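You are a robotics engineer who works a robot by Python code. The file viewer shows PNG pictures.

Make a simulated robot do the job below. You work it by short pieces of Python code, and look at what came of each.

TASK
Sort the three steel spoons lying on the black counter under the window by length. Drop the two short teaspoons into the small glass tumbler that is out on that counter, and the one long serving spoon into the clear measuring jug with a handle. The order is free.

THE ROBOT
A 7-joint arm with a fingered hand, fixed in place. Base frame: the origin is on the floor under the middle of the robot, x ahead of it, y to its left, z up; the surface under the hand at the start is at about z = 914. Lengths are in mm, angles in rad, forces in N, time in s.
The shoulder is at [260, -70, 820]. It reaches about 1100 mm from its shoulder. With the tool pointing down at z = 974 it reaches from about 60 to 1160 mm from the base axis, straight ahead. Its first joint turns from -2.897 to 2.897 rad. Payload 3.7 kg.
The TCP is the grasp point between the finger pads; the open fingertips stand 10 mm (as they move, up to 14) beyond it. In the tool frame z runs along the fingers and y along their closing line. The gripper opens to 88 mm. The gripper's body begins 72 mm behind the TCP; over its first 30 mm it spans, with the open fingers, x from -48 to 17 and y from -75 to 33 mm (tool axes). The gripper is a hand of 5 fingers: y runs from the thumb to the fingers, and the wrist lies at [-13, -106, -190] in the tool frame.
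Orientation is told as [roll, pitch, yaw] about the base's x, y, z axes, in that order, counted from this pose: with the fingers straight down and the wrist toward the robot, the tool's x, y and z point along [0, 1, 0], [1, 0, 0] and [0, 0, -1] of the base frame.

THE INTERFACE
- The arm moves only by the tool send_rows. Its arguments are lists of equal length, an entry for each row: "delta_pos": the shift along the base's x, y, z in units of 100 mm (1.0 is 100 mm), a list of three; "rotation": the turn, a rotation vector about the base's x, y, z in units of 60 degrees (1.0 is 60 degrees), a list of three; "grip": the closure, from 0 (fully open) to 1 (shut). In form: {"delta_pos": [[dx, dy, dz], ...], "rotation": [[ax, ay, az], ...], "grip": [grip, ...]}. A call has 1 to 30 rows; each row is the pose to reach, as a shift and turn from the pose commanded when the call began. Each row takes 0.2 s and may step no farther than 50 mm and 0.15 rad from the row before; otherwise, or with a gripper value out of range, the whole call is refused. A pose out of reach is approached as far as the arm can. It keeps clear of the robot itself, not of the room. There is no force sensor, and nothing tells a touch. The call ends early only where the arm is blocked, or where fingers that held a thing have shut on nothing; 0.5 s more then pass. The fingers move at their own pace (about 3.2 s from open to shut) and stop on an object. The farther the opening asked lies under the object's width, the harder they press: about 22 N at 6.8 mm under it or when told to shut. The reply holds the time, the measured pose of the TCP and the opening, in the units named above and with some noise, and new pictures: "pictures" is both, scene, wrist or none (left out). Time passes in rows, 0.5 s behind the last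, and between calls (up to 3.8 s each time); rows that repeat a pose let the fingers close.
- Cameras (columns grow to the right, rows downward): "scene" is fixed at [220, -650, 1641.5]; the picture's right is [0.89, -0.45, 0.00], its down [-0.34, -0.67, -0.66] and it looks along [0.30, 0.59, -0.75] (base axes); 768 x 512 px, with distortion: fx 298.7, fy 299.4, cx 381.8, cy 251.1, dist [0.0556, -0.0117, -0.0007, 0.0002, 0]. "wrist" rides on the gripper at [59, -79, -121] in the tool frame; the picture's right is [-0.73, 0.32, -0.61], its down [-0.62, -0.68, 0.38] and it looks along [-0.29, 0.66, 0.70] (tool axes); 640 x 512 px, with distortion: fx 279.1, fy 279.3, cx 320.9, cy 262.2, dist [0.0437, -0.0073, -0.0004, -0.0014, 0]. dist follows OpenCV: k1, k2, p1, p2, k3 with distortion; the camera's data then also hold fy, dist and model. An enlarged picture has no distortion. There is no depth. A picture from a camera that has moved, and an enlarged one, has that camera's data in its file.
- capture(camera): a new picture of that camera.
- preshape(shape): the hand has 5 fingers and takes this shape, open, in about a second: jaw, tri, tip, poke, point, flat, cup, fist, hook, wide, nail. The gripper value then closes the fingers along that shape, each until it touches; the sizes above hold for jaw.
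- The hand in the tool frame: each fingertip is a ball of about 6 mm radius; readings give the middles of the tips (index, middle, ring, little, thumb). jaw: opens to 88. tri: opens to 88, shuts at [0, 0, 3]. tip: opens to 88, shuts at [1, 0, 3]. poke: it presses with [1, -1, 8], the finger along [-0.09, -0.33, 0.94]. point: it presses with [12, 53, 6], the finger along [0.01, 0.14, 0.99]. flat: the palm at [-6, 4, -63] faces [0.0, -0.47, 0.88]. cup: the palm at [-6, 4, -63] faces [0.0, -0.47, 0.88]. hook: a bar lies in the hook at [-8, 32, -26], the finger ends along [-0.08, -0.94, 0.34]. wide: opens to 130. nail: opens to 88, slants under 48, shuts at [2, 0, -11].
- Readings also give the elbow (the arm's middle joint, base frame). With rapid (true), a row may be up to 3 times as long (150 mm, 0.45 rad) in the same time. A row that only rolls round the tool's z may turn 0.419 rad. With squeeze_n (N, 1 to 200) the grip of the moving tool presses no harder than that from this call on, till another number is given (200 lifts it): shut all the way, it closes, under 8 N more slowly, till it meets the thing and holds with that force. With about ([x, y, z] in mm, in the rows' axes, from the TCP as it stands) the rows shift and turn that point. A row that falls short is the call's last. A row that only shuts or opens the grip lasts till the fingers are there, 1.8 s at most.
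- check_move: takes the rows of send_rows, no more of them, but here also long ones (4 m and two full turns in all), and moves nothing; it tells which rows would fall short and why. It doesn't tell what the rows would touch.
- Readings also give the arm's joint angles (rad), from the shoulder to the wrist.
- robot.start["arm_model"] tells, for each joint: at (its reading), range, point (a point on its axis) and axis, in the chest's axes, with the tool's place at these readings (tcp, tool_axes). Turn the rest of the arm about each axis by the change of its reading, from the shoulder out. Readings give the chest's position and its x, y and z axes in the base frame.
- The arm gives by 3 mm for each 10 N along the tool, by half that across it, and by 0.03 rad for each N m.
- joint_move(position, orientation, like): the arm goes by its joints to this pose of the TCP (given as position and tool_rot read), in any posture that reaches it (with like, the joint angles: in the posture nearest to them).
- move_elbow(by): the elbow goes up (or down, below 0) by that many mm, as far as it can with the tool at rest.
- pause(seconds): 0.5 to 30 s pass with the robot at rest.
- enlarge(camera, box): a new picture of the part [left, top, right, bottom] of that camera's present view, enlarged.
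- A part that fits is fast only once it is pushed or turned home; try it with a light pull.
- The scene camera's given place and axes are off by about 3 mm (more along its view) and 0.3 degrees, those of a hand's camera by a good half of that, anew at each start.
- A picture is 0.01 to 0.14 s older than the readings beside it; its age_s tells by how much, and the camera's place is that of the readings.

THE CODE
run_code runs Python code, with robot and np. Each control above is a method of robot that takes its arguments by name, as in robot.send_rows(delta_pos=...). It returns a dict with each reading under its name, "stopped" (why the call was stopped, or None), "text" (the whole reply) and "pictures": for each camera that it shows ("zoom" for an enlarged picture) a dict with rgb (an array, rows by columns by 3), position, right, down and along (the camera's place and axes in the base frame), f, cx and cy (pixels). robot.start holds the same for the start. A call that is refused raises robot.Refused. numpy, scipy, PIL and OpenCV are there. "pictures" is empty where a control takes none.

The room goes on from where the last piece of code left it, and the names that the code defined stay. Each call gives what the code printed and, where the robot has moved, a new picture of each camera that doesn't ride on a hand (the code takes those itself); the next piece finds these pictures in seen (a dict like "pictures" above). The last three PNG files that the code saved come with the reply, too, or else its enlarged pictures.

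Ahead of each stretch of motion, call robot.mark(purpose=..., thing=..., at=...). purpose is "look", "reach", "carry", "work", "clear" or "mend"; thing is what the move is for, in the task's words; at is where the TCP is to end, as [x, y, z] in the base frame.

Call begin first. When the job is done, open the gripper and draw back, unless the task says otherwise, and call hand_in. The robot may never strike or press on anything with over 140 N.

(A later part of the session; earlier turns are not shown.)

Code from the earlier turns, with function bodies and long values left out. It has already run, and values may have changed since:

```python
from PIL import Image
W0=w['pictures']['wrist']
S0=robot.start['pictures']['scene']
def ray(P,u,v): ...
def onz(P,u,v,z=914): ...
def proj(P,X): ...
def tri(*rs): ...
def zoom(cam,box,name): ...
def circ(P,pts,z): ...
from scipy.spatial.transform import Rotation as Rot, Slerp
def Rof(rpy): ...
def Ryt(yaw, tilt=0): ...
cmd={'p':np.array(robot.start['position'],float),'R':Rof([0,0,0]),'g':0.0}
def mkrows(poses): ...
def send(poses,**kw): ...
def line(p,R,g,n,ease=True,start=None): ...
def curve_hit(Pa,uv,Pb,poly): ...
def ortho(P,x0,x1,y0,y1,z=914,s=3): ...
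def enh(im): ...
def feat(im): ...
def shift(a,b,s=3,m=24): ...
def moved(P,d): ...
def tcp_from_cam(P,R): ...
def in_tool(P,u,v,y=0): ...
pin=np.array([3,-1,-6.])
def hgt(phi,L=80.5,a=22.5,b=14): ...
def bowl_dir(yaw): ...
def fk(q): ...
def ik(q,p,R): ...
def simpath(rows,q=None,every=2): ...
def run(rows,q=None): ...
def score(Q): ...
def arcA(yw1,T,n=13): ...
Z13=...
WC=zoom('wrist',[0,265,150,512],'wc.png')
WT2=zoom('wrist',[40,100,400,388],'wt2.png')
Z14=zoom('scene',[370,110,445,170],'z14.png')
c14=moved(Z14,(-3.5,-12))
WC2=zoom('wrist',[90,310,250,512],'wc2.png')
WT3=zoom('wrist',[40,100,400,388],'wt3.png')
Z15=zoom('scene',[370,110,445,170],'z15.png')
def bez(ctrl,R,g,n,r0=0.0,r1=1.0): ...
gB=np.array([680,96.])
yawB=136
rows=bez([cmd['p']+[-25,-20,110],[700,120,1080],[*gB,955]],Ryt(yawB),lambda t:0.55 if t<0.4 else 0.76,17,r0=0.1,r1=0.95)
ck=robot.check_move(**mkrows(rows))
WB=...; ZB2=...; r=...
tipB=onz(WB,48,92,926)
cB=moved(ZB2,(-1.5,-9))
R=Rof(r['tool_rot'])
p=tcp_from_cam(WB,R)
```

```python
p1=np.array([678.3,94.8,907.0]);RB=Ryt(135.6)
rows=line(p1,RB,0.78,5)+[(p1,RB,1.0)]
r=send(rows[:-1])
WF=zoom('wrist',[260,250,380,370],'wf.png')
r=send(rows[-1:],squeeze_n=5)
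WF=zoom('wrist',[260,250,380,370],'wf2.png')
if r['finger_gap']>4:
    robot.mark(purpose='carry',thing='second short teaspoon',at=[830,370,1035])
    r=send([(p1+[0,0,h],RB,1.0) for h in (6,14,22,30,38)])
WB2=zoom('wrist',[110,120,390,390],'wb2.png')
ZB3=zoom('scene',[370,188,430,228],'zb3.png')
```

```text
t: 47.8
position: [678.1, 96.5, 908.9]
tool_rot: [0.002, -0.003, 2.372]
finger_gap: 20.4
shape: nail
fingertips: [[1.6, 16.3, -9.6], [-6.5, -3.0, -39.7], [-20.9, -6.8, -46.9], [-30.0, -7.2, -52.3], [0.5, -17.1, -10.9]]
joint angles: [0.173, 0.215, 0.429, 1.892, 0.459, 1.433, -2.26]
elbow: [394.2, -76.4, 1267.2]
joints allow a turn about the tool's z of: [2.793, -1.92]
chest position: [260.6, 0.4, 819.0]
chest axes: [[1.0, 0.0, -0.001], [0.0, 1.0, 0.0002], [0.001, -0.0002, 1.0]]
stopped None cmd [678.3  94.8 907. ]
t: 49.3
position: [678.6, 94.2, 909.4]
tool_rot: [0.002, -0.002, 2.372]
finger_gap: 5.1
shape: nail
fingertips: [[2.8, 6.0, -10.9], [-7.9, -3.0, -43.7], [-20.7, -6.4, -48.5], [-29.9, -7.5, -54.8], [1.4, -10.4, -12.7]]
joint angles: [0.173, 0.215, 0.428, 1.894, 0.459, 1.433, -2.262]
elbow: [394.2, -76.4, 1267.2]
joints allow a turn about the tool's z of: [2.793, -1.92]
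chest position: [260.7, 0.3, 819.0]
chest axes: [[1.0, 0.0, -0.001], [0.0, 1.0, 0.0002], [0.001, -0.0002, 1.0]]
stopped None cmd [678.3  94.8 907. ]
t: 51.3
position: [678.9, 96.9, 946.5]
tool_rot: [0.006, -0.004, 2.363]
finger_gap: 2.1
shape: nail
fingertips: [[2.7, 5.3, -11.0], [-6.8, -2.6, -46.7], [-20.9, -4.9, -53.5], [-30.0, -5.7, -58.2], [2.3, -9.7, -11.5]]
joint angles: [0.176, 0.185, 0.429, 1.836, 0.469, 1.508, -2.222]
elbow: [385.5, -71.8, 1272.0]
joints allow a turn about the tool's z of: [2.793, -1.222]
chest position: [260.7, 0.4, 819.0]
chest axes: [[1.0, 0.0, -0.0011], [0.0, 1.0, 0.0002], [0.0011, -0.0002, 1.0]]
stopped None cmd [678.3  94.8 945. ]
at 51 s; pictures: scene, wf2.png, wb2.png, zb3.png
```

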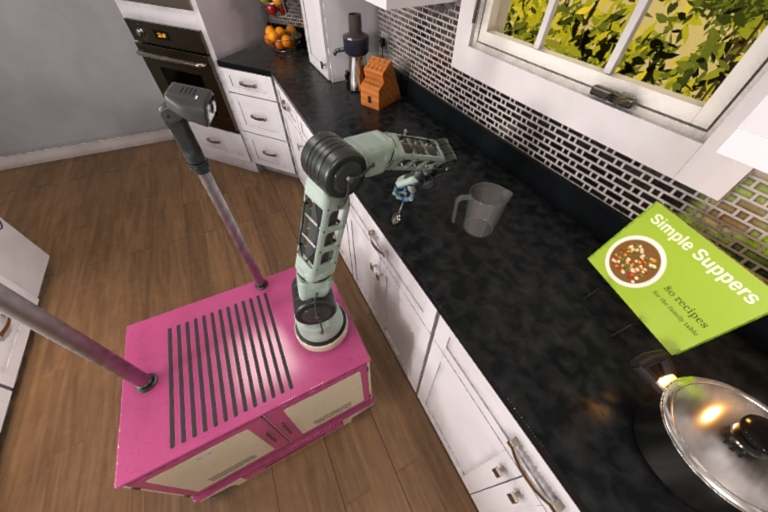

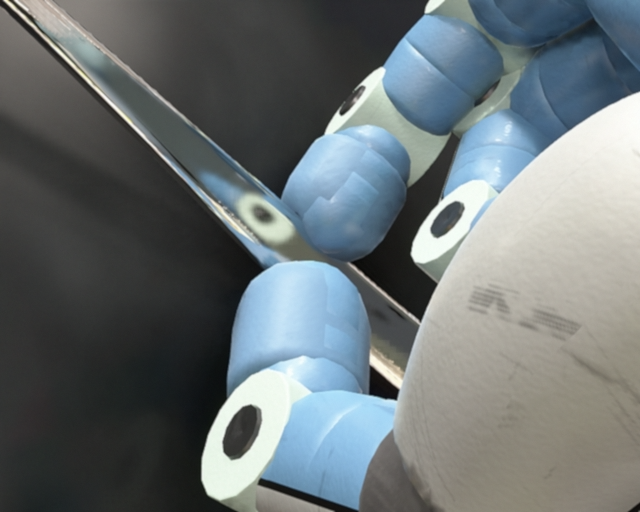

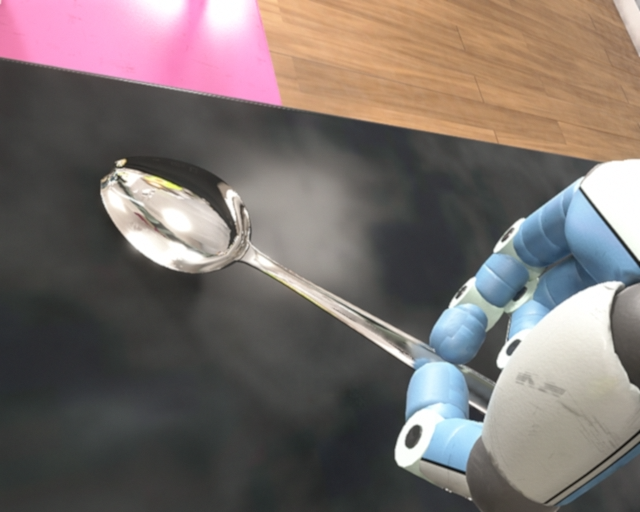

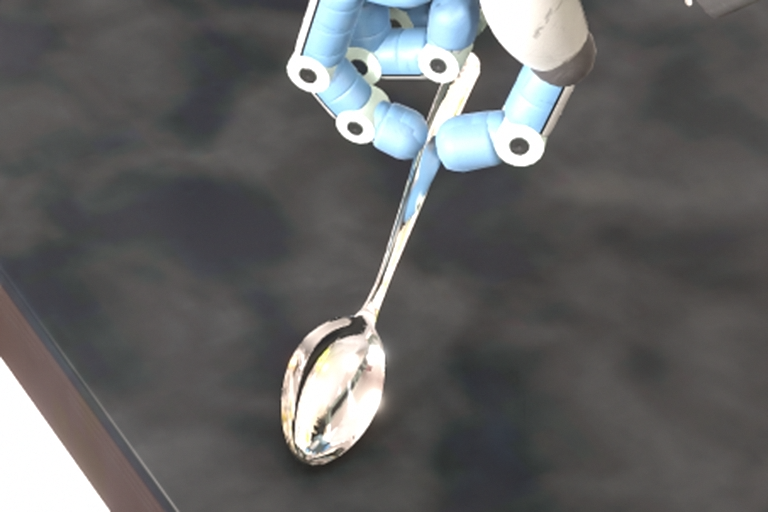

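```python
def arc(y0,yw1,T,phi0,n=13,L=80.5,a=22.5,b=14,up=18):
    P0=cmd['p']+cmd['R']@pin;B0=P0+L*np.cos(np.radians(phi0))*bowl_dir(y0);rows=[]
    for i in range(1,n+1):
        t=i/n;s=t*t*(3-2*t);tilt=T*s;phi=phi0+tilt;yaw=y0+(yw1-y0)*s
        P=B0-L*np.cos(np.radians(phi))*bowl_dir(yaw);P[2]=P0[2]+hgt(phi,L,a,b)-hgt(phi0,L,a,b)+2*s+up*t**6
        Rr=Ryt(yaw,tilt);rows.append((P-Rr@pin,Rr,1.0))
    return rows
R=Rof(r['tool_rot']);p=tcp_from_cam(WB2,R);c=moved(ZB3,(-1,-9.5))
for n,a,b in [('tip',(110,171),(313,461)),('neck',(247,253),(368,316))]:
    X,e=tri(ray(WB2,*a),ray(c,*b));print(n,X,e,R.T@(X-p))
for yw1 in (85,95,105,115,125):
    rows=arc(135.6,yw1,56,18,n=15)
    for yw2 in (90,95,100,105):
        Rr=Ryt(yw2,58);rr=line(np.array([825,370,1140])-Rr@pin,Rr,1,20,start=rows[-1]);rr+=line(np.array([825,370,1040])-Rr@pin,Rr,1,4,start=rr[-1])
        Q=run(rows+rr);print(yw1,yw2,score(Q),Q[15],Q[-1])
```

```text
tip [605.47  27.26 919.86] [1.3825987136276081, 1.3825987136276698] [100.94   3.64  26.73]
neck [637.49  53.6  938.02] [0.057221273408106184, 0.05722127340810075] [59.81 -0.58  8.3 ]
85 90 (5.91, 0.16, 0.55) [ 0.34 -0.48  0.26  2.4   1.4   0.74 -2.8 ] [-0.34  0.22  0.4   1.76 -0.63  0.06 -0.66]
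85 95 (4.78, 0.16, 0.28) [ 0.34 -0.48  0.26  2.4   1.4   0.74 -2.8 ] [-0.09  0.25  0.67  1.76  0.01  0.06 -1.39]
85 100 (4.39, 0.16, 0.18) [ 0.34 -0.48  0.26  2.4   1.4   0.74 -2.8 ] [ 0.09  0.29  0.86  1.75  0.42  0.09 -1.89]
85 105 (4.16, 0.16, 0.13) [ 0.34 -0.48  0.26  2.4   1.4   0.74 -2.8 ] [ 0.16  0.32  0.93  1.74  0.71  0.16 -2.25]
95 90 (5.5, 0.09, 0.38) [ 0.35 -0.42  0.22  2.37  1.36  0.92 -2.9 ] [-0.39  0.22  0.34  1.76 -0.42  0.05 -0.85]
95 95 (4.68, 0.09, 0.25) [ 0.35 -0.42  0.22  2.37  1.36  0.92 -2.9 ] [-0.11  0.25  0.65  1.76  0.12  0.06 -1.5 ]
95 100 (4.37, 0.09, 0.17) [ 0.35 -0.42  0.22  2.37  1.36  0.92 -2.9 ] [ 0.07  0.29  0.84  1.75  0.49  0.1  -1.96]
95 105 (4.15, 0.09, 0.12) [ 0.35 -0.42  0.22  2.37  1.36  0.92 -2.9 ] [ 0.14  0.31  0.9   1.74  0.77  0.17 -2.3 ]
105 90 (5.3, 0.0, 0.33) [ 0.36 -0.36  0.19  2.33  1.32  1.08 -2.99] [-0.42  0.21  0.3   1.76 -0.3   0.05 -0.98]
105 95 (4.65, 0.0, 0.23) [ 0.36 -0.36  0.19  2.33  1.32  1.08 -2.99] [-0.12  0.24  0.63  1.76  0.2   0.06 -1.57]
105 100 (4.38, 0.0, 0.16) [ 0.36 -0.36  0.19  2.33  1.32  1.08 -2.99] [ 0.06  0.28  0.82  1.75  0.55  0.1  -2.01]
105 105 (4.14, 0.0, 0.12) [ 0.36 -0.36  0.19  2.33  1.32  1.08 -2.99] [ 0.12  0.31  0.87  1.74  0.82  0.17 -2.34]
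115 90 (5.2, -0.08, 0.31) [ 0.37 -0.3   0.18  2.29  1.26  1.24 -3.08] [-0.43  0.21  0.28  1.76 -0.21  0.05 -1.06]
115 95 (4.66, -0.08, 0.21) [ 0.37 -0.3   0.18  2.29  1.26  1.24 -3.08] [-0.13  0.24  0.61  1.76  0.26  0.06 -1.63]
115 100 (4.4, -0.08, 0.15) [ 0.37 -0.3   0.18  2.29  1.26  1.24 -3.08] [ 0.04  0.28  0.8   1.75  0.6   0.1  -2.06]
115 105 (4.16, -0.08, 0.13) [ 0.37 -0.3   0.18  2.29  1.26  1.24 -3.08] [ 0.1   0.3   0.85  1.74  0.86  0.18 -2.38]
125 90 (5.16, -0.15, 0.3) [ 0.38 -0.23  0.19  2.24  1.2   1.38 -3.15] [-0.45  0.21  0.27  1.76 -0.15  0.05 -1.12]
125 95 (4.7, -0.15, 0.21) [ 0.38 -0.23  0.19  2.24  1.2   1.38 -3.15] [-0.14  0.24  0.6   1.76  0.3   0.06 -1.67]
125 100 (4.44, -0.15, 0.15) [ 0.38 -0.23  0.19  2.24  1.2   1.38 -3.15] [ 0.03  0.28  0.79  1.75  0.64  0.11 -2.1 ]
125 105 (4.19, -0.15, 0.14) [ 0.38 -0.23  0.19  2.24  1.2   1.38 -3.15] [ 0.08  0.29  0.83  1.74  0.9   0.19 -2.41]
at 51 s; pictures: none, as the robot has not moved
```

```python
rows=arc(135.6,88,54,19,n=15)
ck=robot.check_move(**mkrows(rows));print(ck['text'])
if 'every row is in reach' in ck['text']:
    r=send(rows,squeeze_n=8)
    WB3=zoom('wrist',[110,120,390,390],'wb3.png')
    ZB4=zoom('scene',[365,178,440,228],'zb4.png')
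    WG=zoom('wrist',[290,285,360,341],'wg.png')
```

```text
every row is in reach
fingertips at the last pose, as now bent (base frame): [[642.0, 44.0, 1032.0], [619.0, 37.0, 1061.0], [621.0, 35.0, 1077.0], [624.0, 35.0, 1087.0], [642.0, 29.0, 1033.0]]
t: 54.8
position: [651.8, 39.2, 1029.5]
tool_rot: [-0.941, -0.002, 1.536]
finger_gap: 0.5
shape: nail
fingertips: [[4.2, 4.9, -10.0], [-7.1, -2.2, -48.5], [-20.5, -4.5, -54.1], [-31.3, -5.3, -58.7], [2.6, -8.8, -10.8]]
joint angles: [0.318, -0.457, 0.237, 2.375, 1.34, 0.785, -2.759]
elbow: [102.7, -7.4, 1256.3]
joints allow a turn about the tool's z of: [0.698, -2.793]
chest position: [260.4, 0.4, 819.1]
chest axes: [[1.0, 0.0, -0.0007], [0.0, 1.0, 0.0001], [0.0007, -0.0001, 1.0]]
stopped None cmd [ 653.83   37.52 1027.45]
at 55 s; pictures: scene, wb3.png, zb4.png, wg.png
```

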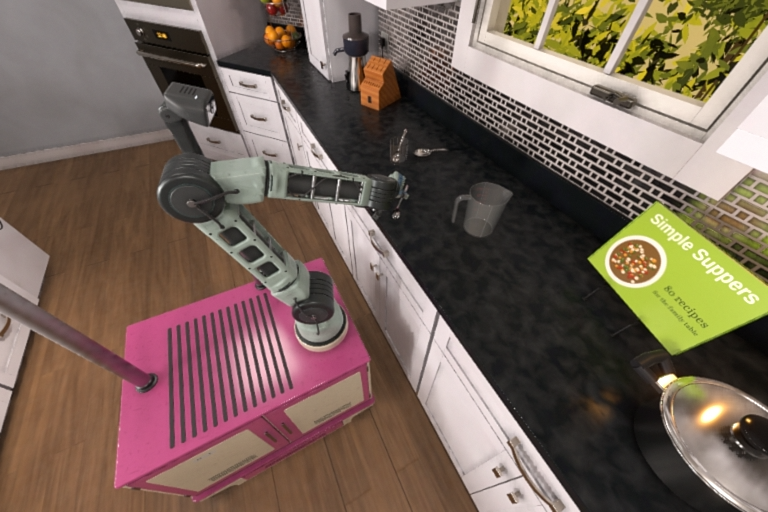

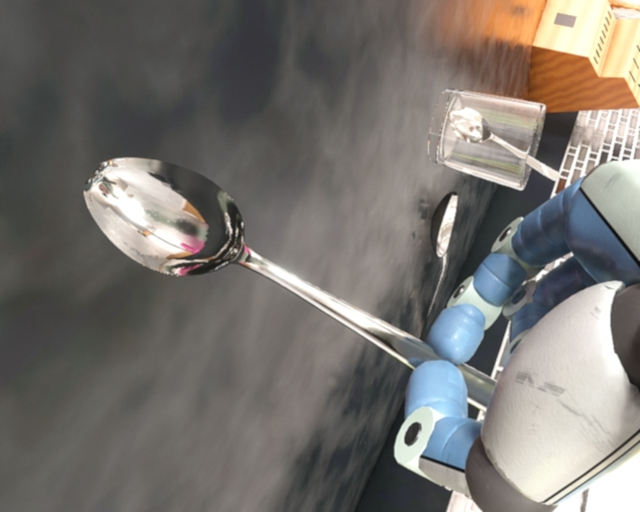

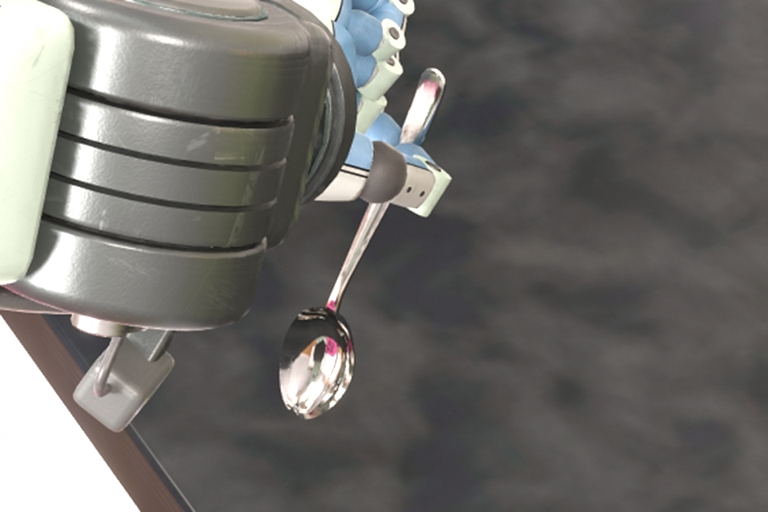

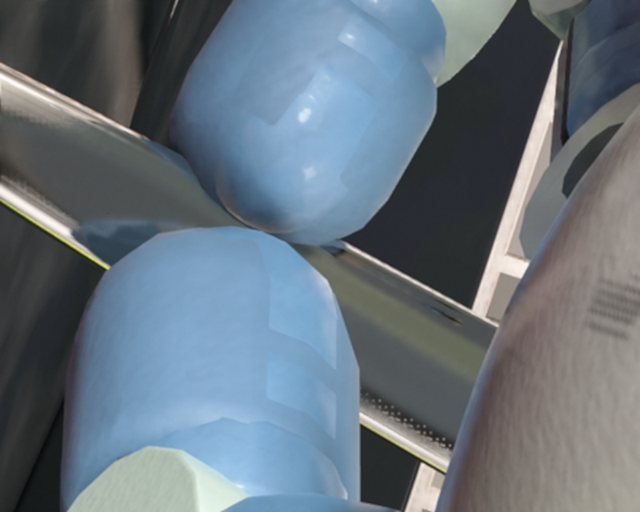

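```python
R=Rof(r['tool_rot']);p=tcp_from_cam(WB3,R);c=moved(ZB4,(-1,-8.5))
for n,a,b in [('neck',(243,255),(331,309)),('tip',(91,174),(306,418))]:
    X,e=tri(ray(WB3,*a),ray(c,*b));print(n,X,e,R.T@(X-p))
tip_t=R.T@(X-p)
WC3=zoom('wrist',[290,215,370,295],'wc3.png')
Rr=Ryt(104,60);tgt=np.array([822,371,1025])-Rr@tip_t
rows=bez([cmd['p']+[20,40,80],tgt+[-40,-80,25],tgt],Rr,1.0,14)
print(np.array([x[0]+x[1]@tip_t for x in rows]).round());print(score(run(rows)))
ck=robot.check_move(**mkrows(rows));print(ck['text'])
if 'every row is in reach' in ck['text']:
    r=send(rows)
    WT=zoom('wrist',[0,100,360,388],'wt.png')
    Z13b=zoom('scene',[370,105,450,170],'z13.png')
```

```text
neck [621.6   37.19 976.53] [0.20183085090430075, 0.2018308509042596] [60.12 -4.49  5.  ]
tip [619.68  46.76 921.44] [0.6831855181897544, 0.6831855181898887] [105.99   4.89  35.64]
[[ 626.   53.  936.]
 [ 635.   69.  952.]
 [ 650.   92.  969.]
 [ 668.  122.  986.]
 [ 690.  158. 1001.]
 [ 714.  196. 1013.]
 [ 739.  235. 1023.]
 [ 761.  271. 1029.]
 [ 781.  303. 1032.]
 [ 797.  329. 1032.]
 [ 808.  348. 1030.]
 [ 816.  361. 1028.]
 [ 821.  369. 1026.]
 [ 822.  371. 1025.]]
(1.91, 0.19, 0.17)
every row is in reach
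fingertips at the last pose, as now bent (base frame): [[832.0, 375.0, 1137.0], [806.0, 362.0, 1166.0], [808.0, 360.0, 1181.0], [810.0, 359.0, 1192.0], [835.0, 362.0, 1138.0]]
t: 58.6
position: [844.9, 370.9, 1135.0]
tool_rot: [-1.047, -0.003, 1.812]
finger_gap: 0.6
shape: nail
fingertips: [[3.3, 6.0, -10.4], [-7.1, -2.2, -48.5], [-20.5, -4.5, -54.1], [-31.3, -5.3, -58.7], [2.6, -8.8, -10.8]]
joint angles: [0.017, 0.248, 0.749, 1.545, 0.492, 0.326, -1.958]
elbow: [405.7, -45.7, 1267.2]
joints allow a turn about the tool's z of: [6.283, -2.443]
chest position: [260.7, 0.6, 819.0]
chest axes: [[1.0, 0.0, -0.0011], [0.0, 1.0, -0.0001], [0.0011, 0.0001, 1.0]]
stopped None cmd [ 844.66  371.61 1134.61]
at 59 s; pictures: scene, wc3.png, wt.png, z13.png
```

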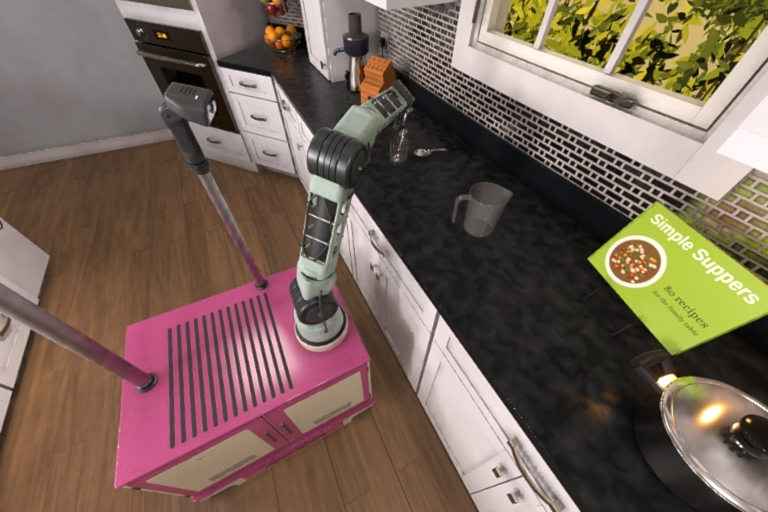

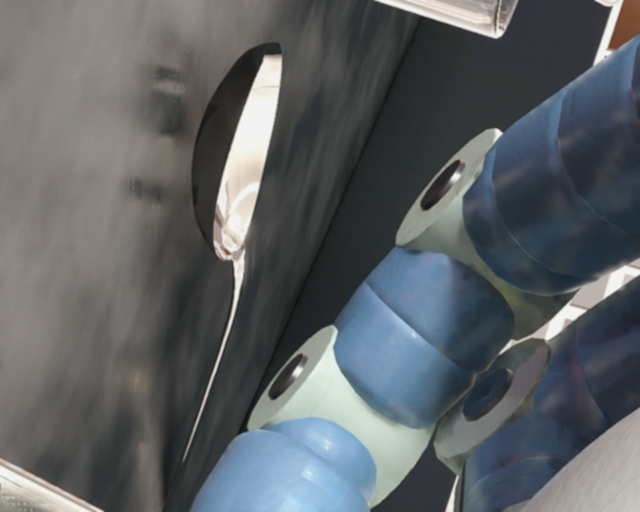

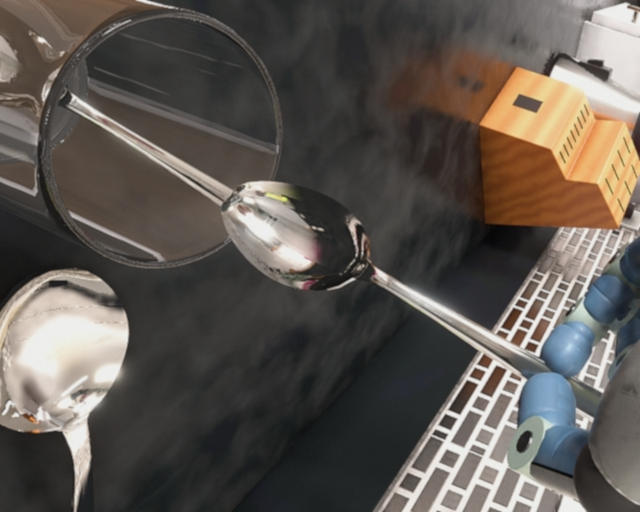

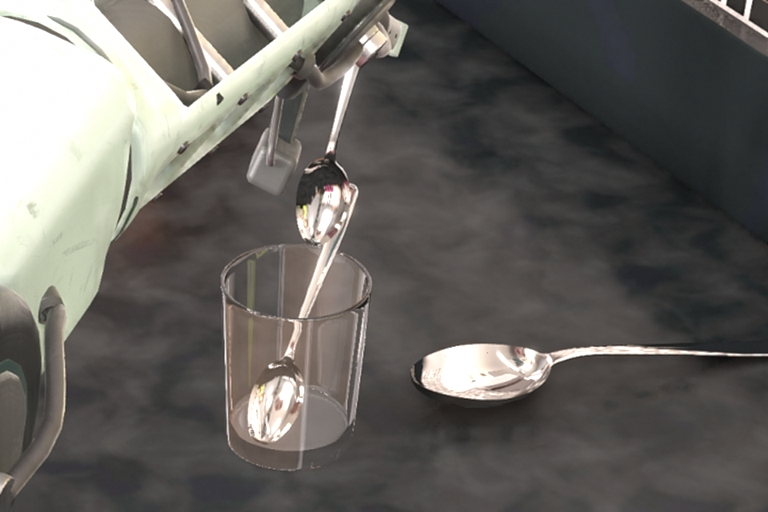

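```python
R=Rof(r['tool_rot']);p=tcp_from_cam(WT,R);c=moved(Z13b,(-3.5,-12))
for n,a,b in [('neck',(370,271),(330,155)),('tip',(227,196),(316,245))]:
    X,e=tri(ray(WT,*a),ray(c,*b));print(n,X,e,R.T@(X-p))
print('A neck',tri(ray(WT3,238,249),ray(c,288,358)),'A tip',tri(ray(WT3,42,156),ray(c,265,440)))
print(circ(WT,[(38,150),(55,75),(100,30),(170,8),(230,28),(272,80),(283,140),(225,245),(160,268),(100,257),(55,215)],1005))
```

```text
neck [ 827.37  371.54 1076.56] [0.15680542498808128, 0.1568054249878835] [59.63  3.57 14.04]
tip [ 820.56  370.88 1030.45] [0.9646427975882613, 0.9646427975885384] [102.95   4.42  31.24]
A neck (array([815.57, 383.79, 962.38]), [0.26125140931186325, 0.2612514093116543]) A tip (array([789.99, 363.59, 930.31]), [1.5450568755081633, 1.5450568755082472])
(array([817.48, 383.58,  40.53]), np.float64(0.6877583154018723))
at 59 s; pictures: none, as the robot has not moved
```

```python
tgt=cmd['p']+[4,-0.5,-82]
r=send(line(tgt,cmd['R'],1.0,7))
WT2b=zoom('wrist',[40,100,400,388],'wt2.png')
robot.mark(purpose='clear',thing='second short teaspoon',at=(cmd['p']+[0,0,50]).tolist())
r=send([(cmd['p'],cmd['R'],0.55)])
WT3b=zoom('wrist',[40,100,400,388],'wt3.png')
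Z15b=zoom('scene',[370,110,445,170],'z15.png')
```

```text
t: 60.4
position: [847.2, 370.9, 1052.3]
tool_rot: [-1.047, -0.004, 1.812]
finger_gap: 0.6
shape: nail
fingertips: [[3.3, 6.0, -10.4], [-7.1, -2.2, -48.5], [-20.5, -4.5, -54.1], [-31.3, -5.3, -58.7], [2.6, -8.8, -10.8]]
joint angles: [0.168, 0.34, 0.953, 1.703, 0.564, 0.131, -2.129]
elbow: [442.1, -63.5, 1251.7]
joints allow a turn about the tool's z of: [6.283, -2.618]
chest position: [260.7, 0.5, 819.0]
chest axes: [[1.0, 0.0, -0.0011], [0.0, 1.0, 0.0], [0.0011, 0.0, 1.0]]
stopped None cmd [ 848.66  371.11 1052.61]
t: 62.2
position: [847.0, 371.0, 1052.7]
tool_rot: [-1.047, -0.004, 1.812]
finger_gap: 39.1
shape: nail
fingertips: [[0.7, 25.1, -9.7], [-7.9, -3.8, -39.9], [-20.7, -8.0, -47.6], [-30.2, -7.1, -51.3], [1.3, -26.2, -10.6]]
joint angles: [0.168, 0.34, 0.951, 1.703, 0.564, 0.133, -2.129]
elbow: [442.5, -66.6, 1252.4]
joints allow a turn about the tool's z of: [6.283, -2.618]
chest position: [260.7, 0.5, 819.0]
chest axes: [[1.0, 0.0, -0.0011], [0.0, 1.0, 0.0], [0.0011, 0.0, 1.0]]
stopped None cmd [ 848.66  371.11 1052.61]
at 62 s; pictures: scene, wt2.png, wt3.png, z15.png
```

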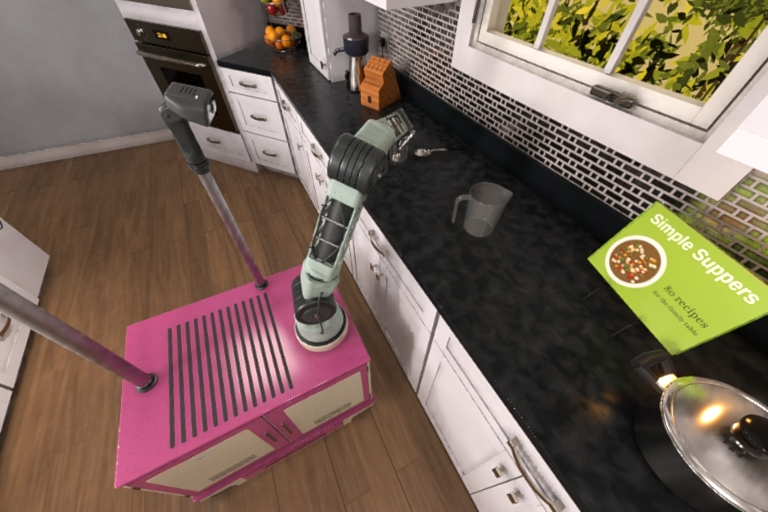

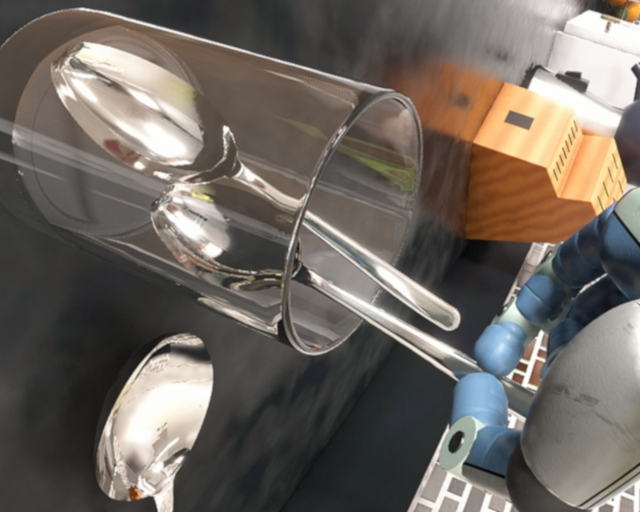

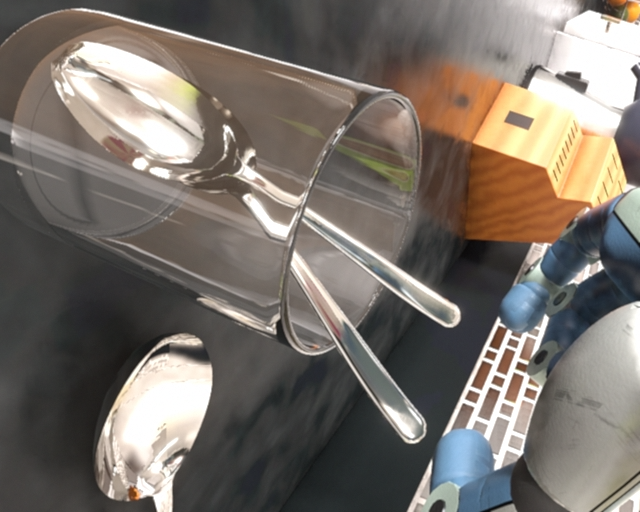

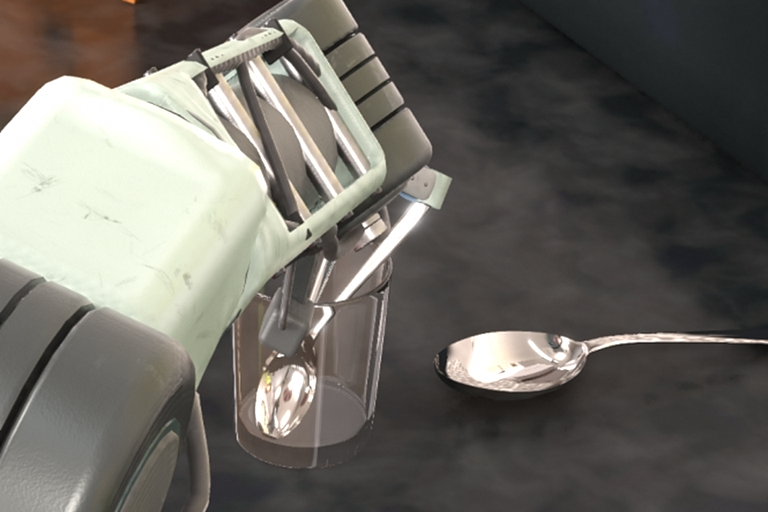

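```python
WC4=zoom('wrist',[60,270,260,512],'wc4.png')
im=WC4['rgb'].astype(float);Image.fromarray(np.clip((im/255)**0.7*400,0,255).astype(np.uint8)).save('wc4.png')
ZC=zoom('scene',[408,132,472,174],'zc.png')
im=ZC['rgb'].astype(float);Image.fromarray(np.clip((im/255)**0.7*380,0,255).astype(np.uint8)).save('zc.png')
print('tip',tri(ray(WC3,279,43),ray(c14,434,360),ray(WT3b,190,334)))
print('neck',tri(ray(WC3,238,257),ray(c14,586,347),ray(WC,70,188),ray(WC2,285,240)))
tipC=np.array([895.5,385.]);endC=np.array([1154.7,324]);dC=(endC-tipC)/np.linalg.norm(endC-tipC);nC=np.array([-dC[1],dC[0],0])
def onC(P,u,v,off=0):
    o,d=ray(P,u,v);X=o+d*(((np.r_[tipC,0]-o)@nC+off)/(d@nC));return round(float((X[:2]-tipC)@dC),1),round(float(X[2]),1)
for uv in [(279,43),(194,150),(238,257),(239,280),(231,318),(219,355),(206,395),(195,428),(184,461)]: print(onC(WC3,*uv))
print('B end',tri(ray(WT3b,417,440),ray(moved(Z15b,(-3.5,-12)),438,180)))
```

```text
tip (array([894.58, 384.57, 934.22]), [0.17986078169641354, 0.8525819986701363, 0.6938881191611385])
neck (array([973.03, 361.8 , 932.65]), [0.4956086162558892, 0.9200972264916577, 0.4524168272581177, 0.5651507679672908])
(-0.4, 934.2)
(47.3, 910.7)
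(84.8, 931.1)
(94.2, 932.7)
(111.3, 931.9)
(129.1, 929.4)
(149.1, 926.7)
(166.2, 924.3)
(183.8, 921.8)
B end (array([ 878.12,  367.99, 1039.47]), [1.1165284228892447, 1.1165284228898498])
at 62 s; pictures: wc4.png, zc.png
```

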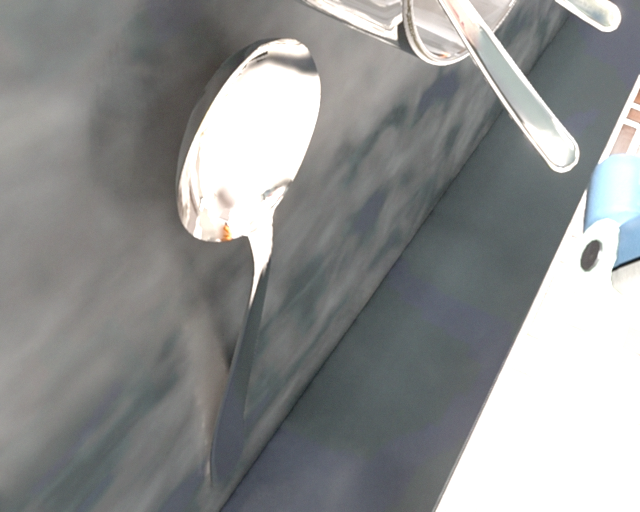

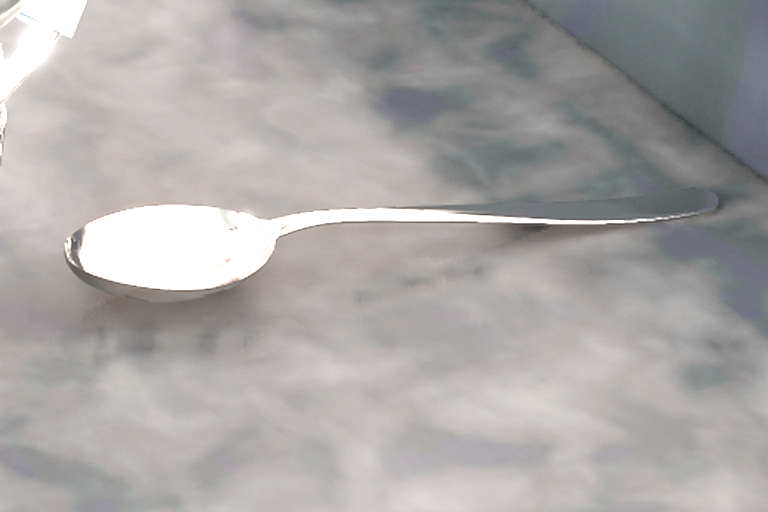

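```python
cC=moved(ZC,(-3.5,-12))
for uv in [(66,248),(276,228),(320,217),(380,214.5),(440,214),(480,213.5),(520,213),(560,212.5),(600,211.5),(640,208),(680,203),(718,200)]: print(uv,onC(cC,*uv))
for uv,z in [((261,232),932),((261,280),934),((250,325),931),((241,370),925),((233,410),919),((227,450),916)]:
    X=onz(WC4,*uv,z);print('lat',round(float((X[:2]-tipC)@dC),1),round(float((X[:2]-tipC)@nC[:2]),1))
yawC=np.degrees(np.arctan2(-dC[1],-dC[0]))-90;print(yawC)
print('window corner',tri(ray(W0,421,196),ray(S0,718,200)),'crank',tri(ray(W0,375,60),ray(S0,630,103)))
for s_,T in [(150,8),(150,12),(160,12),(160,16),(175,16),(175,20)]:
    Rr=Ryt(yawC,T);tg=np.r_[tipC+s_*dC,927]-Rr@np.array([2.5,0,-8])
    rows=bez([cmd['p']+[40,-10,70],tg+[-10,0,150],tg],Rr,0.72,16,r0=0.05,r1=0.85);Q=run(rows)
    f=fk(Q[-1]);print(s_,T,tg,score(Q),Q[-1],'minq4',Q[:,3].min().round(2),'elb',f[2][3].round(),'wr',f[2][5].round())
```

```text
(66, 248) (0.3, 932.0)
(276, 228) (82.8, 929.0)
(320, 217) (99.9, 931.2)
(380, 214.5) (124.1, 929.0)
(440, 214) (148.6, 925.9)
(480, 213.5) (165.0, 924.0)
(520, 213) (181.6, 922.0)
(560, 212.5) (198.2, 920.0)
(600, 211.5) (214.9, 918.1)
(640, 208) (231.5, 917.4)
(680, 203) (248.0, 917.3)
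(718, 200) (263.9, 916.5)
lat 83.2 -4.7
lat 107.0 -5.3
lat 134.0 -5.8
lat 170.7 -2.1
lat 207.8 1.6
lat 242.4 2.7
76.75701596217914
window corner (array([1192.83, -486.81, 1170.07]), [3.159869247628755, 3.1598692476290027]) crank (array([1202.11, -187.67, 1279.2 ]), [0.37029485604709816, 0.37029485604721657])
150 8 [1045.    349.82  919.43] (2.41, 0.54, 0.14) [-0.34  0.93  0.21  0.64  0.29  1.09 -1.04] minq4 0.57 elb [ 634.   72. 1065.] wr [1007.  250. 1109.]
150 12 [1045.51  349.7   919.69] (2.27, 0.64, 0.14) [-0.34  0.89  0.2   0.73  0.28  0.99 -1.07] minq4 0.68 elb [ 623.   69. 1083.] wr [ 995.  253. 1108.]
160 12 [1055.24  347.41  919.69] (2.35, 0.57, 0.14) [-0.34  0.92  0.2   0.67  0.28  1.03 -1.07] minq4 0.6 elb [ 631.   72. 1070.] wr [1005.  250. 1108.]
160 16 [1055.73  347.29  920.  ] (2.21, 0.67, 0.13) [-0.35  0.88  0.18  0.76  0.27  0.93 -1.11] minq4 0.7 elb [ 620.   70. 1087.] wr [ 992.  253. 1106.]
175 16 [1070.33  343.86  920.  ] (2.32, 0.56, 0.13) [-0.35  0.93  0.18  0.65  0.26  0.98 -1.1 ] minq4 0.59 elb [ 633.   74. 1067.] wr [1007.  250. 1106.]
175 20 [1070.8   343.75  920.34] (2.18, 0.66, 0.13) [-0.35  0.89  0.16  0.75  0.26  0.88 -1.14] minq4 0.7 elb [ 621.   72. 1084.] wr [ 995.  253. 1103.]
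at 62 s; pictures: none, as the robot has not moved
```

```python
RC=Ryt(77.5,12);gC=np.r_[tipC+170*dC-2*nC[:2],925]
tg=gC-RC@np.array([2.5,0,-8])
robot.mark(purpose='reach',thing='long serving spoon',at=tg.tolist())
rows=bez([cmd['p']+[25,-10,70],tg+[-10,0,170],tg+[0,0,30]],RC,lambda t:0.55 if t<0.4 else 0.70,13,r0=0.05,r1=0.9)
print(np.array([x[0] for x in rows]).round());print(score(run(rows)))
ck=robot.check_move(**mkrows(rows));print(ck['text'])
if 'every row is in reach' in ck['text']:
    r=send(rows,pictures='wrist',squeeze_n=200);W20=r['pictures']['wrist'];Image.fromarray(W20['rgb']).save('w20.png')
    WC5=zoom('wrist',[100,170,380,400],'wc5.png')
    ZC5=zoom('scene',[400,122,472,170],'zc5.png')
```

```text
[[ 856.  369. 1066.]
 [ 870.  366. 1077.]
 [ 890.  363. 1085.]
 [ 917.  359. 1088.]
 [ 947.  355. 1083.]
 [ 978.  352. 1072.]
 [1006.  349. 1055.]
 [1029.  346. 1034.]
 [1046.  345. 1010.]
 [1057.  344.  987.]
 [1062.  343.  967.]
 [1064.  343.  953.]
 [1065.  343.  948.]]
(2.56, 0.35, 0.17)
every row is in reach
fingertips at the last pose, as now bent (base frame): [[1066.0, 370.0, 958.0], [1062.0, 342.0, 989.0], [1072.0, 335.0, 1000.0], [1080.0, 334.0, 1005.0], [1055.0, 320.0, 959.0]]
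t: 65.4
position: [1062.2, 344.1, 948.4]
tool_rot: [-0.211, 0.0, 1.351]
finger_gap: 26.6
shape: nail
fingertips: [[1.9, 18.7, -11.5], [-7.9, -3.8, -39.9], [-20.6, -6.1, -46.4], [-31.1, -7.0, -51.7], [1.5, -20.3, -11.6]]
joint angles: [-0.346, 0.979, 0.218, 0.478, 0.234, 1.154, -1.04]
elbow: [641.8, 78.1, 1045.1]
joints allow a turn about the tool's z of: [2.094, 0.0]
chest position: [261.0, 0.8, 818.9]
chest axes: [[1.0, 0.0, -0.0014], [0.0, 1.0, -0.0003], [0.0014, 0.0003, 1.0]]
stopped None cmd [1064.53  343.22  947.69]
at 65 s; pictures: scene, w20.png, wc5.png, zc5.png
```

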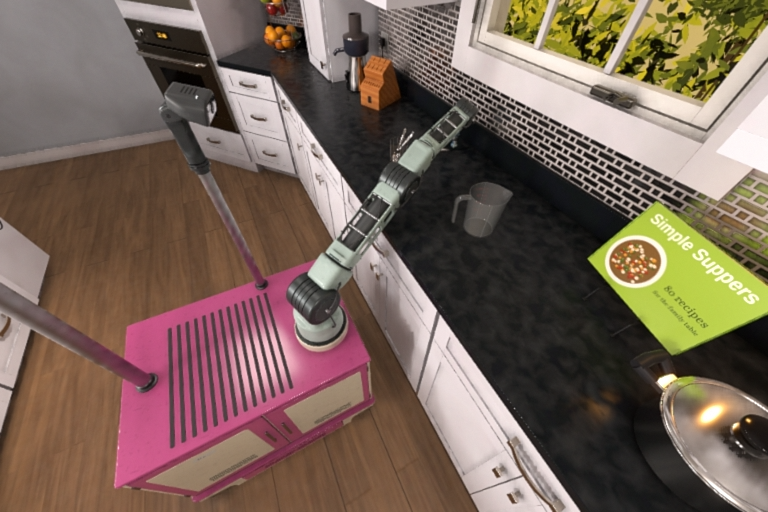

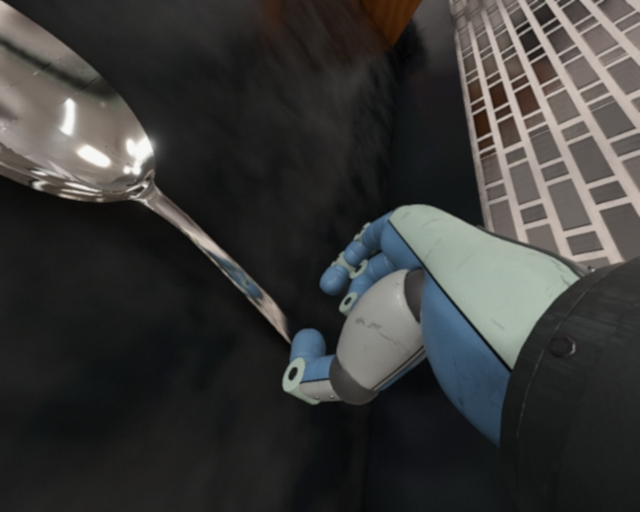

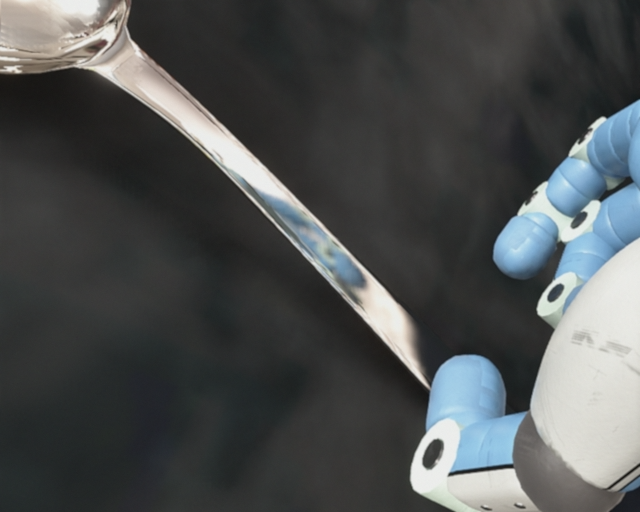

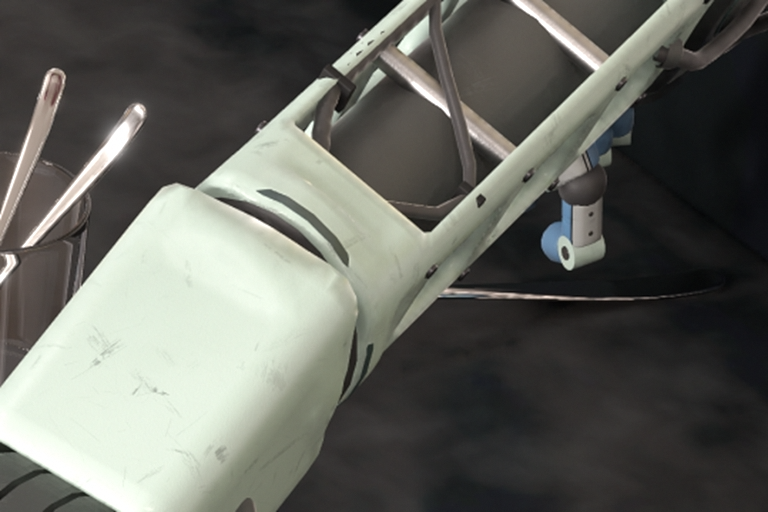

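```python
def sl(X): return np.array([(X[:2]-tipC)@dC,(X[:2]-tipC)@nC[:2],X[2]]).round(1)
print('neck',tri(ray(WC3,238,257),ray(WC,70,188),ray(WC2,285,240),ray(WC5,113,54),ray(WC4,260,226)))
p3=[(238,257),(239,280),(231,318),(219,355),(206,395),(195,428),(184,461),(173,494)]
p4=[(261,232),(261,280),(250,325),(241,370),(233,410),(227,450)]
pc=[(276,228),(320,217),(380,214.5),(440,214),(480,213.5),(520,213),(560,212.5),(600,211.5),(640,208)]
for uv in [(165,97),(225,154),(290,220),(345,277),(395,330),(418,355)]:
    print(uv,sl(curve_hit(WC5,uv,WC4,p4)[0]),sl(curve_hit(WC5,uv,cC,pc)[0]),[sl(onz(WC5,*uv,z)) for z in (920,925,930)])
for uv in [(160,113),(220,165),(280,226),(340,289),(390,342),(425,383)]:
    print('near edge',sl(curve_hit(WC5,uv,WC3,p3)[0]))
for a,b in [((280,231),(300,202)),((340,294),(364,266)),((385,343),(410,314))]:
    print('w',sl(onz(WC5,*a,923)),sl(onz(WC5,*b,925)))
R=Rof(r['tool_rot']);p=tcp_from_cam(WC5,R);print(p)
for t in (r['fingertips'][0],r['fingertips'][4]): print(sl(p+R@np.array(t)),proj(WC5,p+R@np.array(t)),proj(moved(ZC5,(-3.5,-12)),p+R@np.array(t)))
box=(960,1140,300,480)
oa,ob,oc=ortho(W20,*box),ortho(cC,*box),ortho(WC4,*box)
print(shift(oa,ob),shift(oa,oc),shift(ob,oc))
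Image.fromarray(np.hstack([enh(oa),enh(ob),enh(oc)])).save('o.png')
```

```text
neck (array([972.01, 361.15, 932.88]), [0.652033464993649, 1.0651089877252975, 0.9167923173483015, 1.0656284158500273, 0.9637552890577904])
(165, 97) [ 91.   -6.5 934.1] [ 91.   -6.9 934.7] [array([ 90.9,   2.2, 920. ]), array([ 91. ,  -0.9, 925. ]), array([ 91.,  -4., 930.])]
(225, 154) [106.2  -7.  935.2] [106.3  -6.5 934.4] [array([108.1,   2.4, 920. ]), array([107.5,  -0.7, 925. ]), array([106.9,  -3.8, 930. ])]
(290, 220) [126.2  -5.5 931.8] [126.1  -5.5 931.8] [array([129.6,   1.8, 920. ]), array([128.1,  -1.3, 925. ]), array([126.7,  -4.4, 930. ])]
(345, 277) [145.9  -4.8 929.2] [146.1  -4.5 928.8] [array([150. ,   0.9, 920. ]), array([147.8,  -2.2, 925. ]), array([145.6,  -5.2, 930. ])]
(395, 330) [166.4  -4.5 927.1] [167.3  -3.7 925.8] [array([170.7,  -0.2, 920. ]), array([167.7,  -3.3, 925. ]), array([164.7,  -6.3, 930. ])]
(418, 355) [176.8  -4.6 926.2] [178.   -3.6 924.4] [array([181. ,  -0.9, 920. ]), array([177.6,  -3.9, 925. ]), array([174.3,  -6.9, 930. ])]
near edge [ 92.6 -10.2 934.8]
near edge [107.2  -8.7 933.6]
near edge [125.5  -7.8 931. ]
near edge [147.1  -7.3 928. ]
near edge [168.1  -6.7 924.9]
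near edge [185.4  -7.2 922.6]
w [128.5  -4.1 923. ] [127.3   4.1 925. ]
w [150.   -5.4 923. ] [150.5   4.  925. ]
w [168.1  -6.8 923. ] [169.4   3.4 925. ]
[1064.36  344.5   947.44]
[169.2  17.9 958.3] [[521.69 249.74]] [[519.39 194.14]]
[170.  -21.1 958.5] [[468.08 386.06]] [[556.75 239.66]]
(array([0.67, 1.  ]), 0.54) (array([-0.67,  1.  ]), 0.55) (array([-1.  ,  0.67]), 0.42)
at 65 s; pictures: o.png
```

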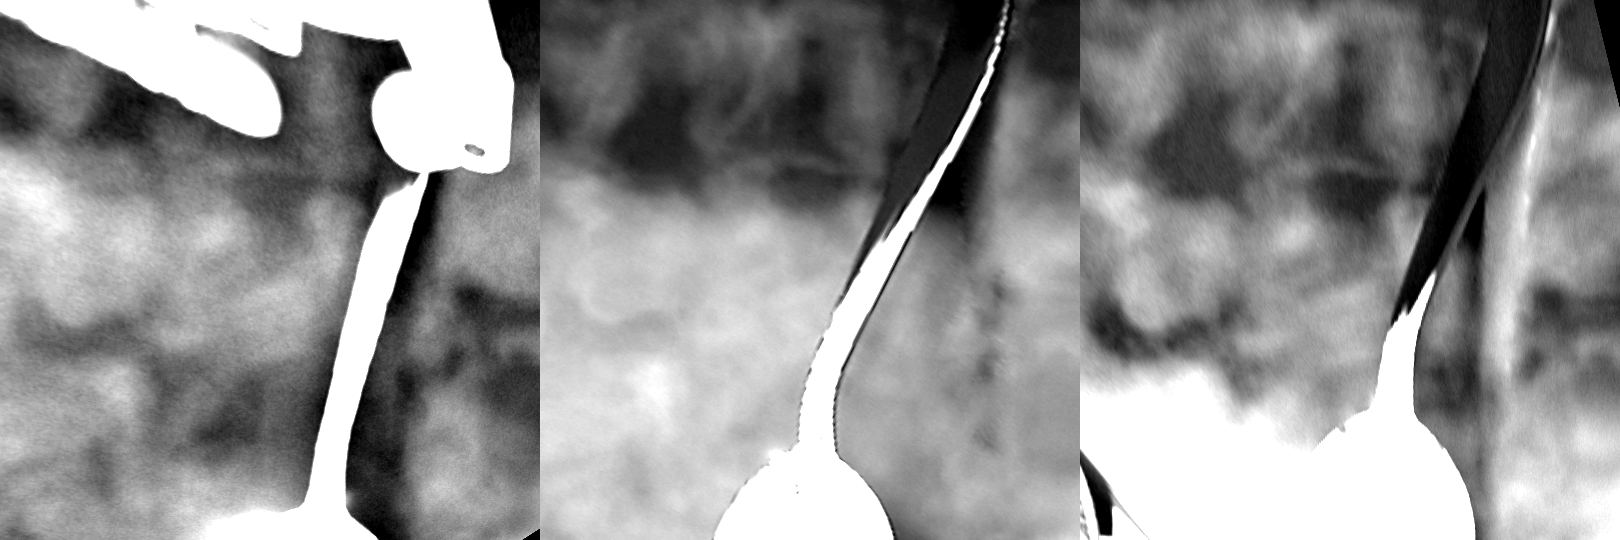

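```python
RC=Ryt(78.6,12)
p1=cmd['p']+np.r_[4*dC,-31.8]
r=send(line(p1,RC,0.74,4))
WF=zoom('wrist',[260,250,380,370],'wf.png')
R=Rof(r['tool_rot']);p=(tcp_from_cam(WF,R)+r['position'])/2
for t in (r['fingertips'][0],r['fingertips'][4]): print(sl(p+R@np.array(t)))
ZC6=zoom('scene',[428,135,472,164],'zc6.png')
```

```text
t: 66.4
position: [1067.0, 342.4, 916.9]
tool_rot: [-0.211, 0.002, 1.367]
finger_gap: 22.1
shape: nail
fingertips: [[2.4, 17.9, -10.5], [-7.6, -2.8, -39.3], [-21.3, -6.3, -46.9], [-30.6, -7.1, -52.3], [1.6, -18.0, -10.3]]
joint angles: [-0.328, 0.972, 0.234, 0.569, 0.243, 1.084, -1.086]
elbow: [641.7, 71.1, 1048.0]
joints allow a turn about the tool's z of: [2.094, 0.0]
chest position: [261.0, 0.7, 818.9]
chest axes: [[1.0, 0.0, -0.0015], [0.0, 1.0, -0.0003], [0.0015, 0.0003, 1.0]]
stopped None cmd [1068.43  342.3   915.89]
[171.5  15.8 926.5]
[173.3 -20.1 926.6]
at 66 s; pictures: scene, wf.png, zc6.png
```

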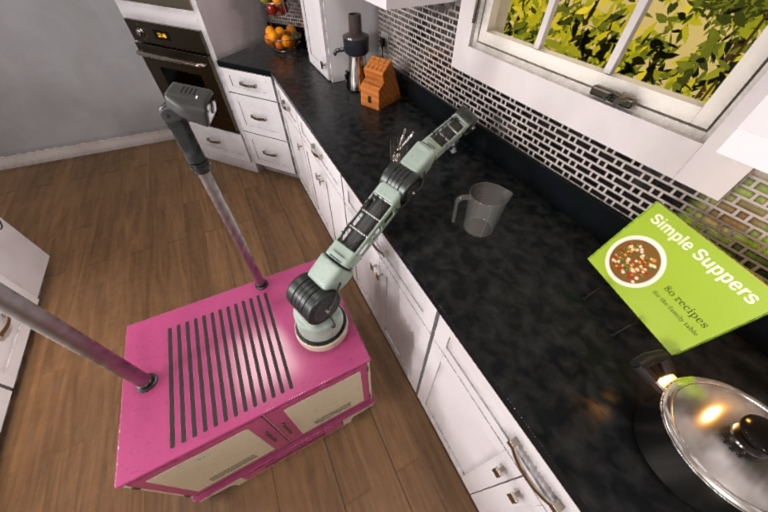

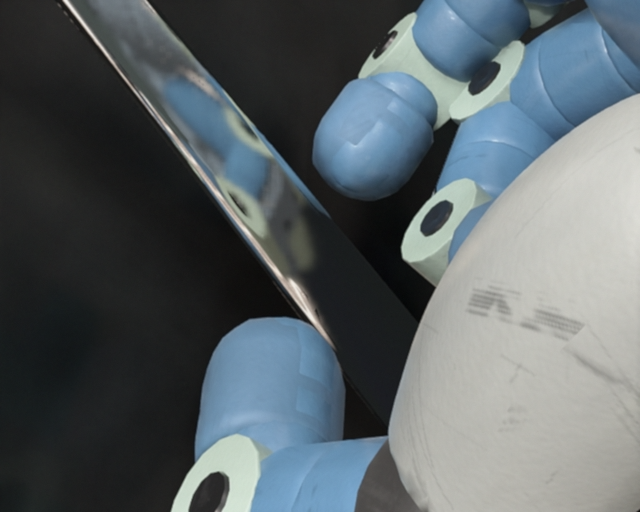

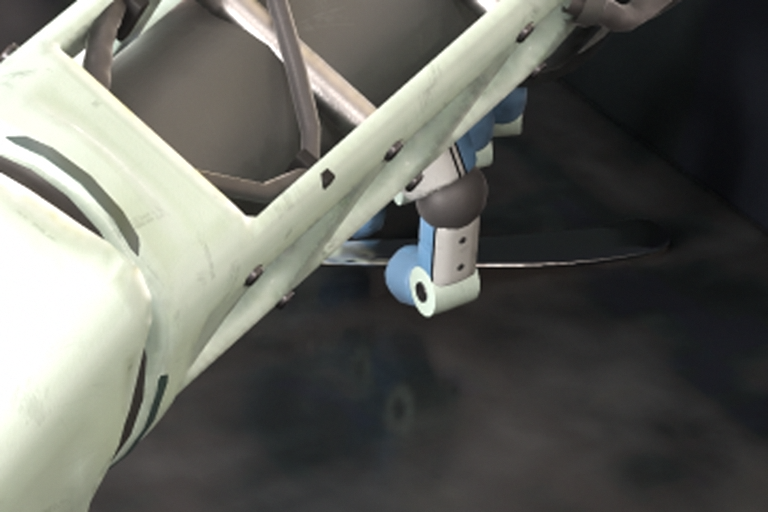

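```python
r=send([(p1,RC,1.0)],squeeze_n=7)
WF=zoom('wrist',[260,250,380,370],'wf2.png')
if r['finger_gap']>5:
    robot.mark(purpose='carry',thing='long serving spoon',at=[880,-120,1095])
    P0=p1+RC@pin;rows=[]
    for h in (6,14,22,30,38,46):
        Rr=Ryt(78.6,12+h*0.06);rows.append((P0+[0,0,h]+bowl_dir(78.6)*(130-np.sqrt(130**2-h**2))-Rr@pin,Rr,1.0))
    r=send(rows)
W21=robot.capture(camera='wrist')['pictures']['wrist'];Image.fromarray(W21['rgb']).save('w21.png')
WG=zoom('wrist',[260,250,380,370],'wg.png')
```

```text
t: 67.9
position: [1066.8, 342.4, 917.2]
tool_rot: [-0.211, 0.002, 1.367]
finger_gap: 7.9
shape: nail
fingertips: [[2.4, 8.1, -10.3], [-6.4, -3.2, -44.3], [-20.6, -5.7, -50.7], [-30.8, -6.7, -55.5], [1.4, -13.2, -11.2]]
joint angles: [-0.328, 0.972, 0.234, 0.569, 0.243, 1.084, -1.084]
elbow: [641.7, 71.1, 1048.0]
joints allow a turn about the tool's z of: [2.094, 0.0]
chest position: [261.0, 0.7, 818.9]
chest axes: [[1.0, 0.0, -0.0014], [0.0, 1.0, -0.0003], [0.0014, 0.0003, 1.0]]
stopped None cmd [1068.43  342.3   915.89]
t: 69.6
position: [1059.3, 343.4, 961.8]
tool_rot: [-0.254, -0.001, 1.369]
finger_gap: 6.8
shape: nail
fingertips: [[3.1, 7.2, -9.6], [-7.1, -3.0, -46.0], [-21.3, -3.1, -52.0], [-29.7, -4.8, -56.3], [1.8, -12.8, -11.6]]
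joint angles: [-0.344, 0.939, 0.225, 0.525, 0.222, 1.121, -1.072]
elbow: [633.1, 73.9, 1065.8]
joints allow a turn about the tool's z of: [2.094, 0.0]
chest position: [261.0, 0.7, 818.9]
chest axes: [[1.0, 0.0, -0.0014], [0.0, 1.0, -0.0003], [0.0014, 0.0003, 1.0]]
stopped None cmd [1060.42  343.92  962.1 ]
at 70 s; pictures: scene, wf2.png, w21.png, wg.png
```

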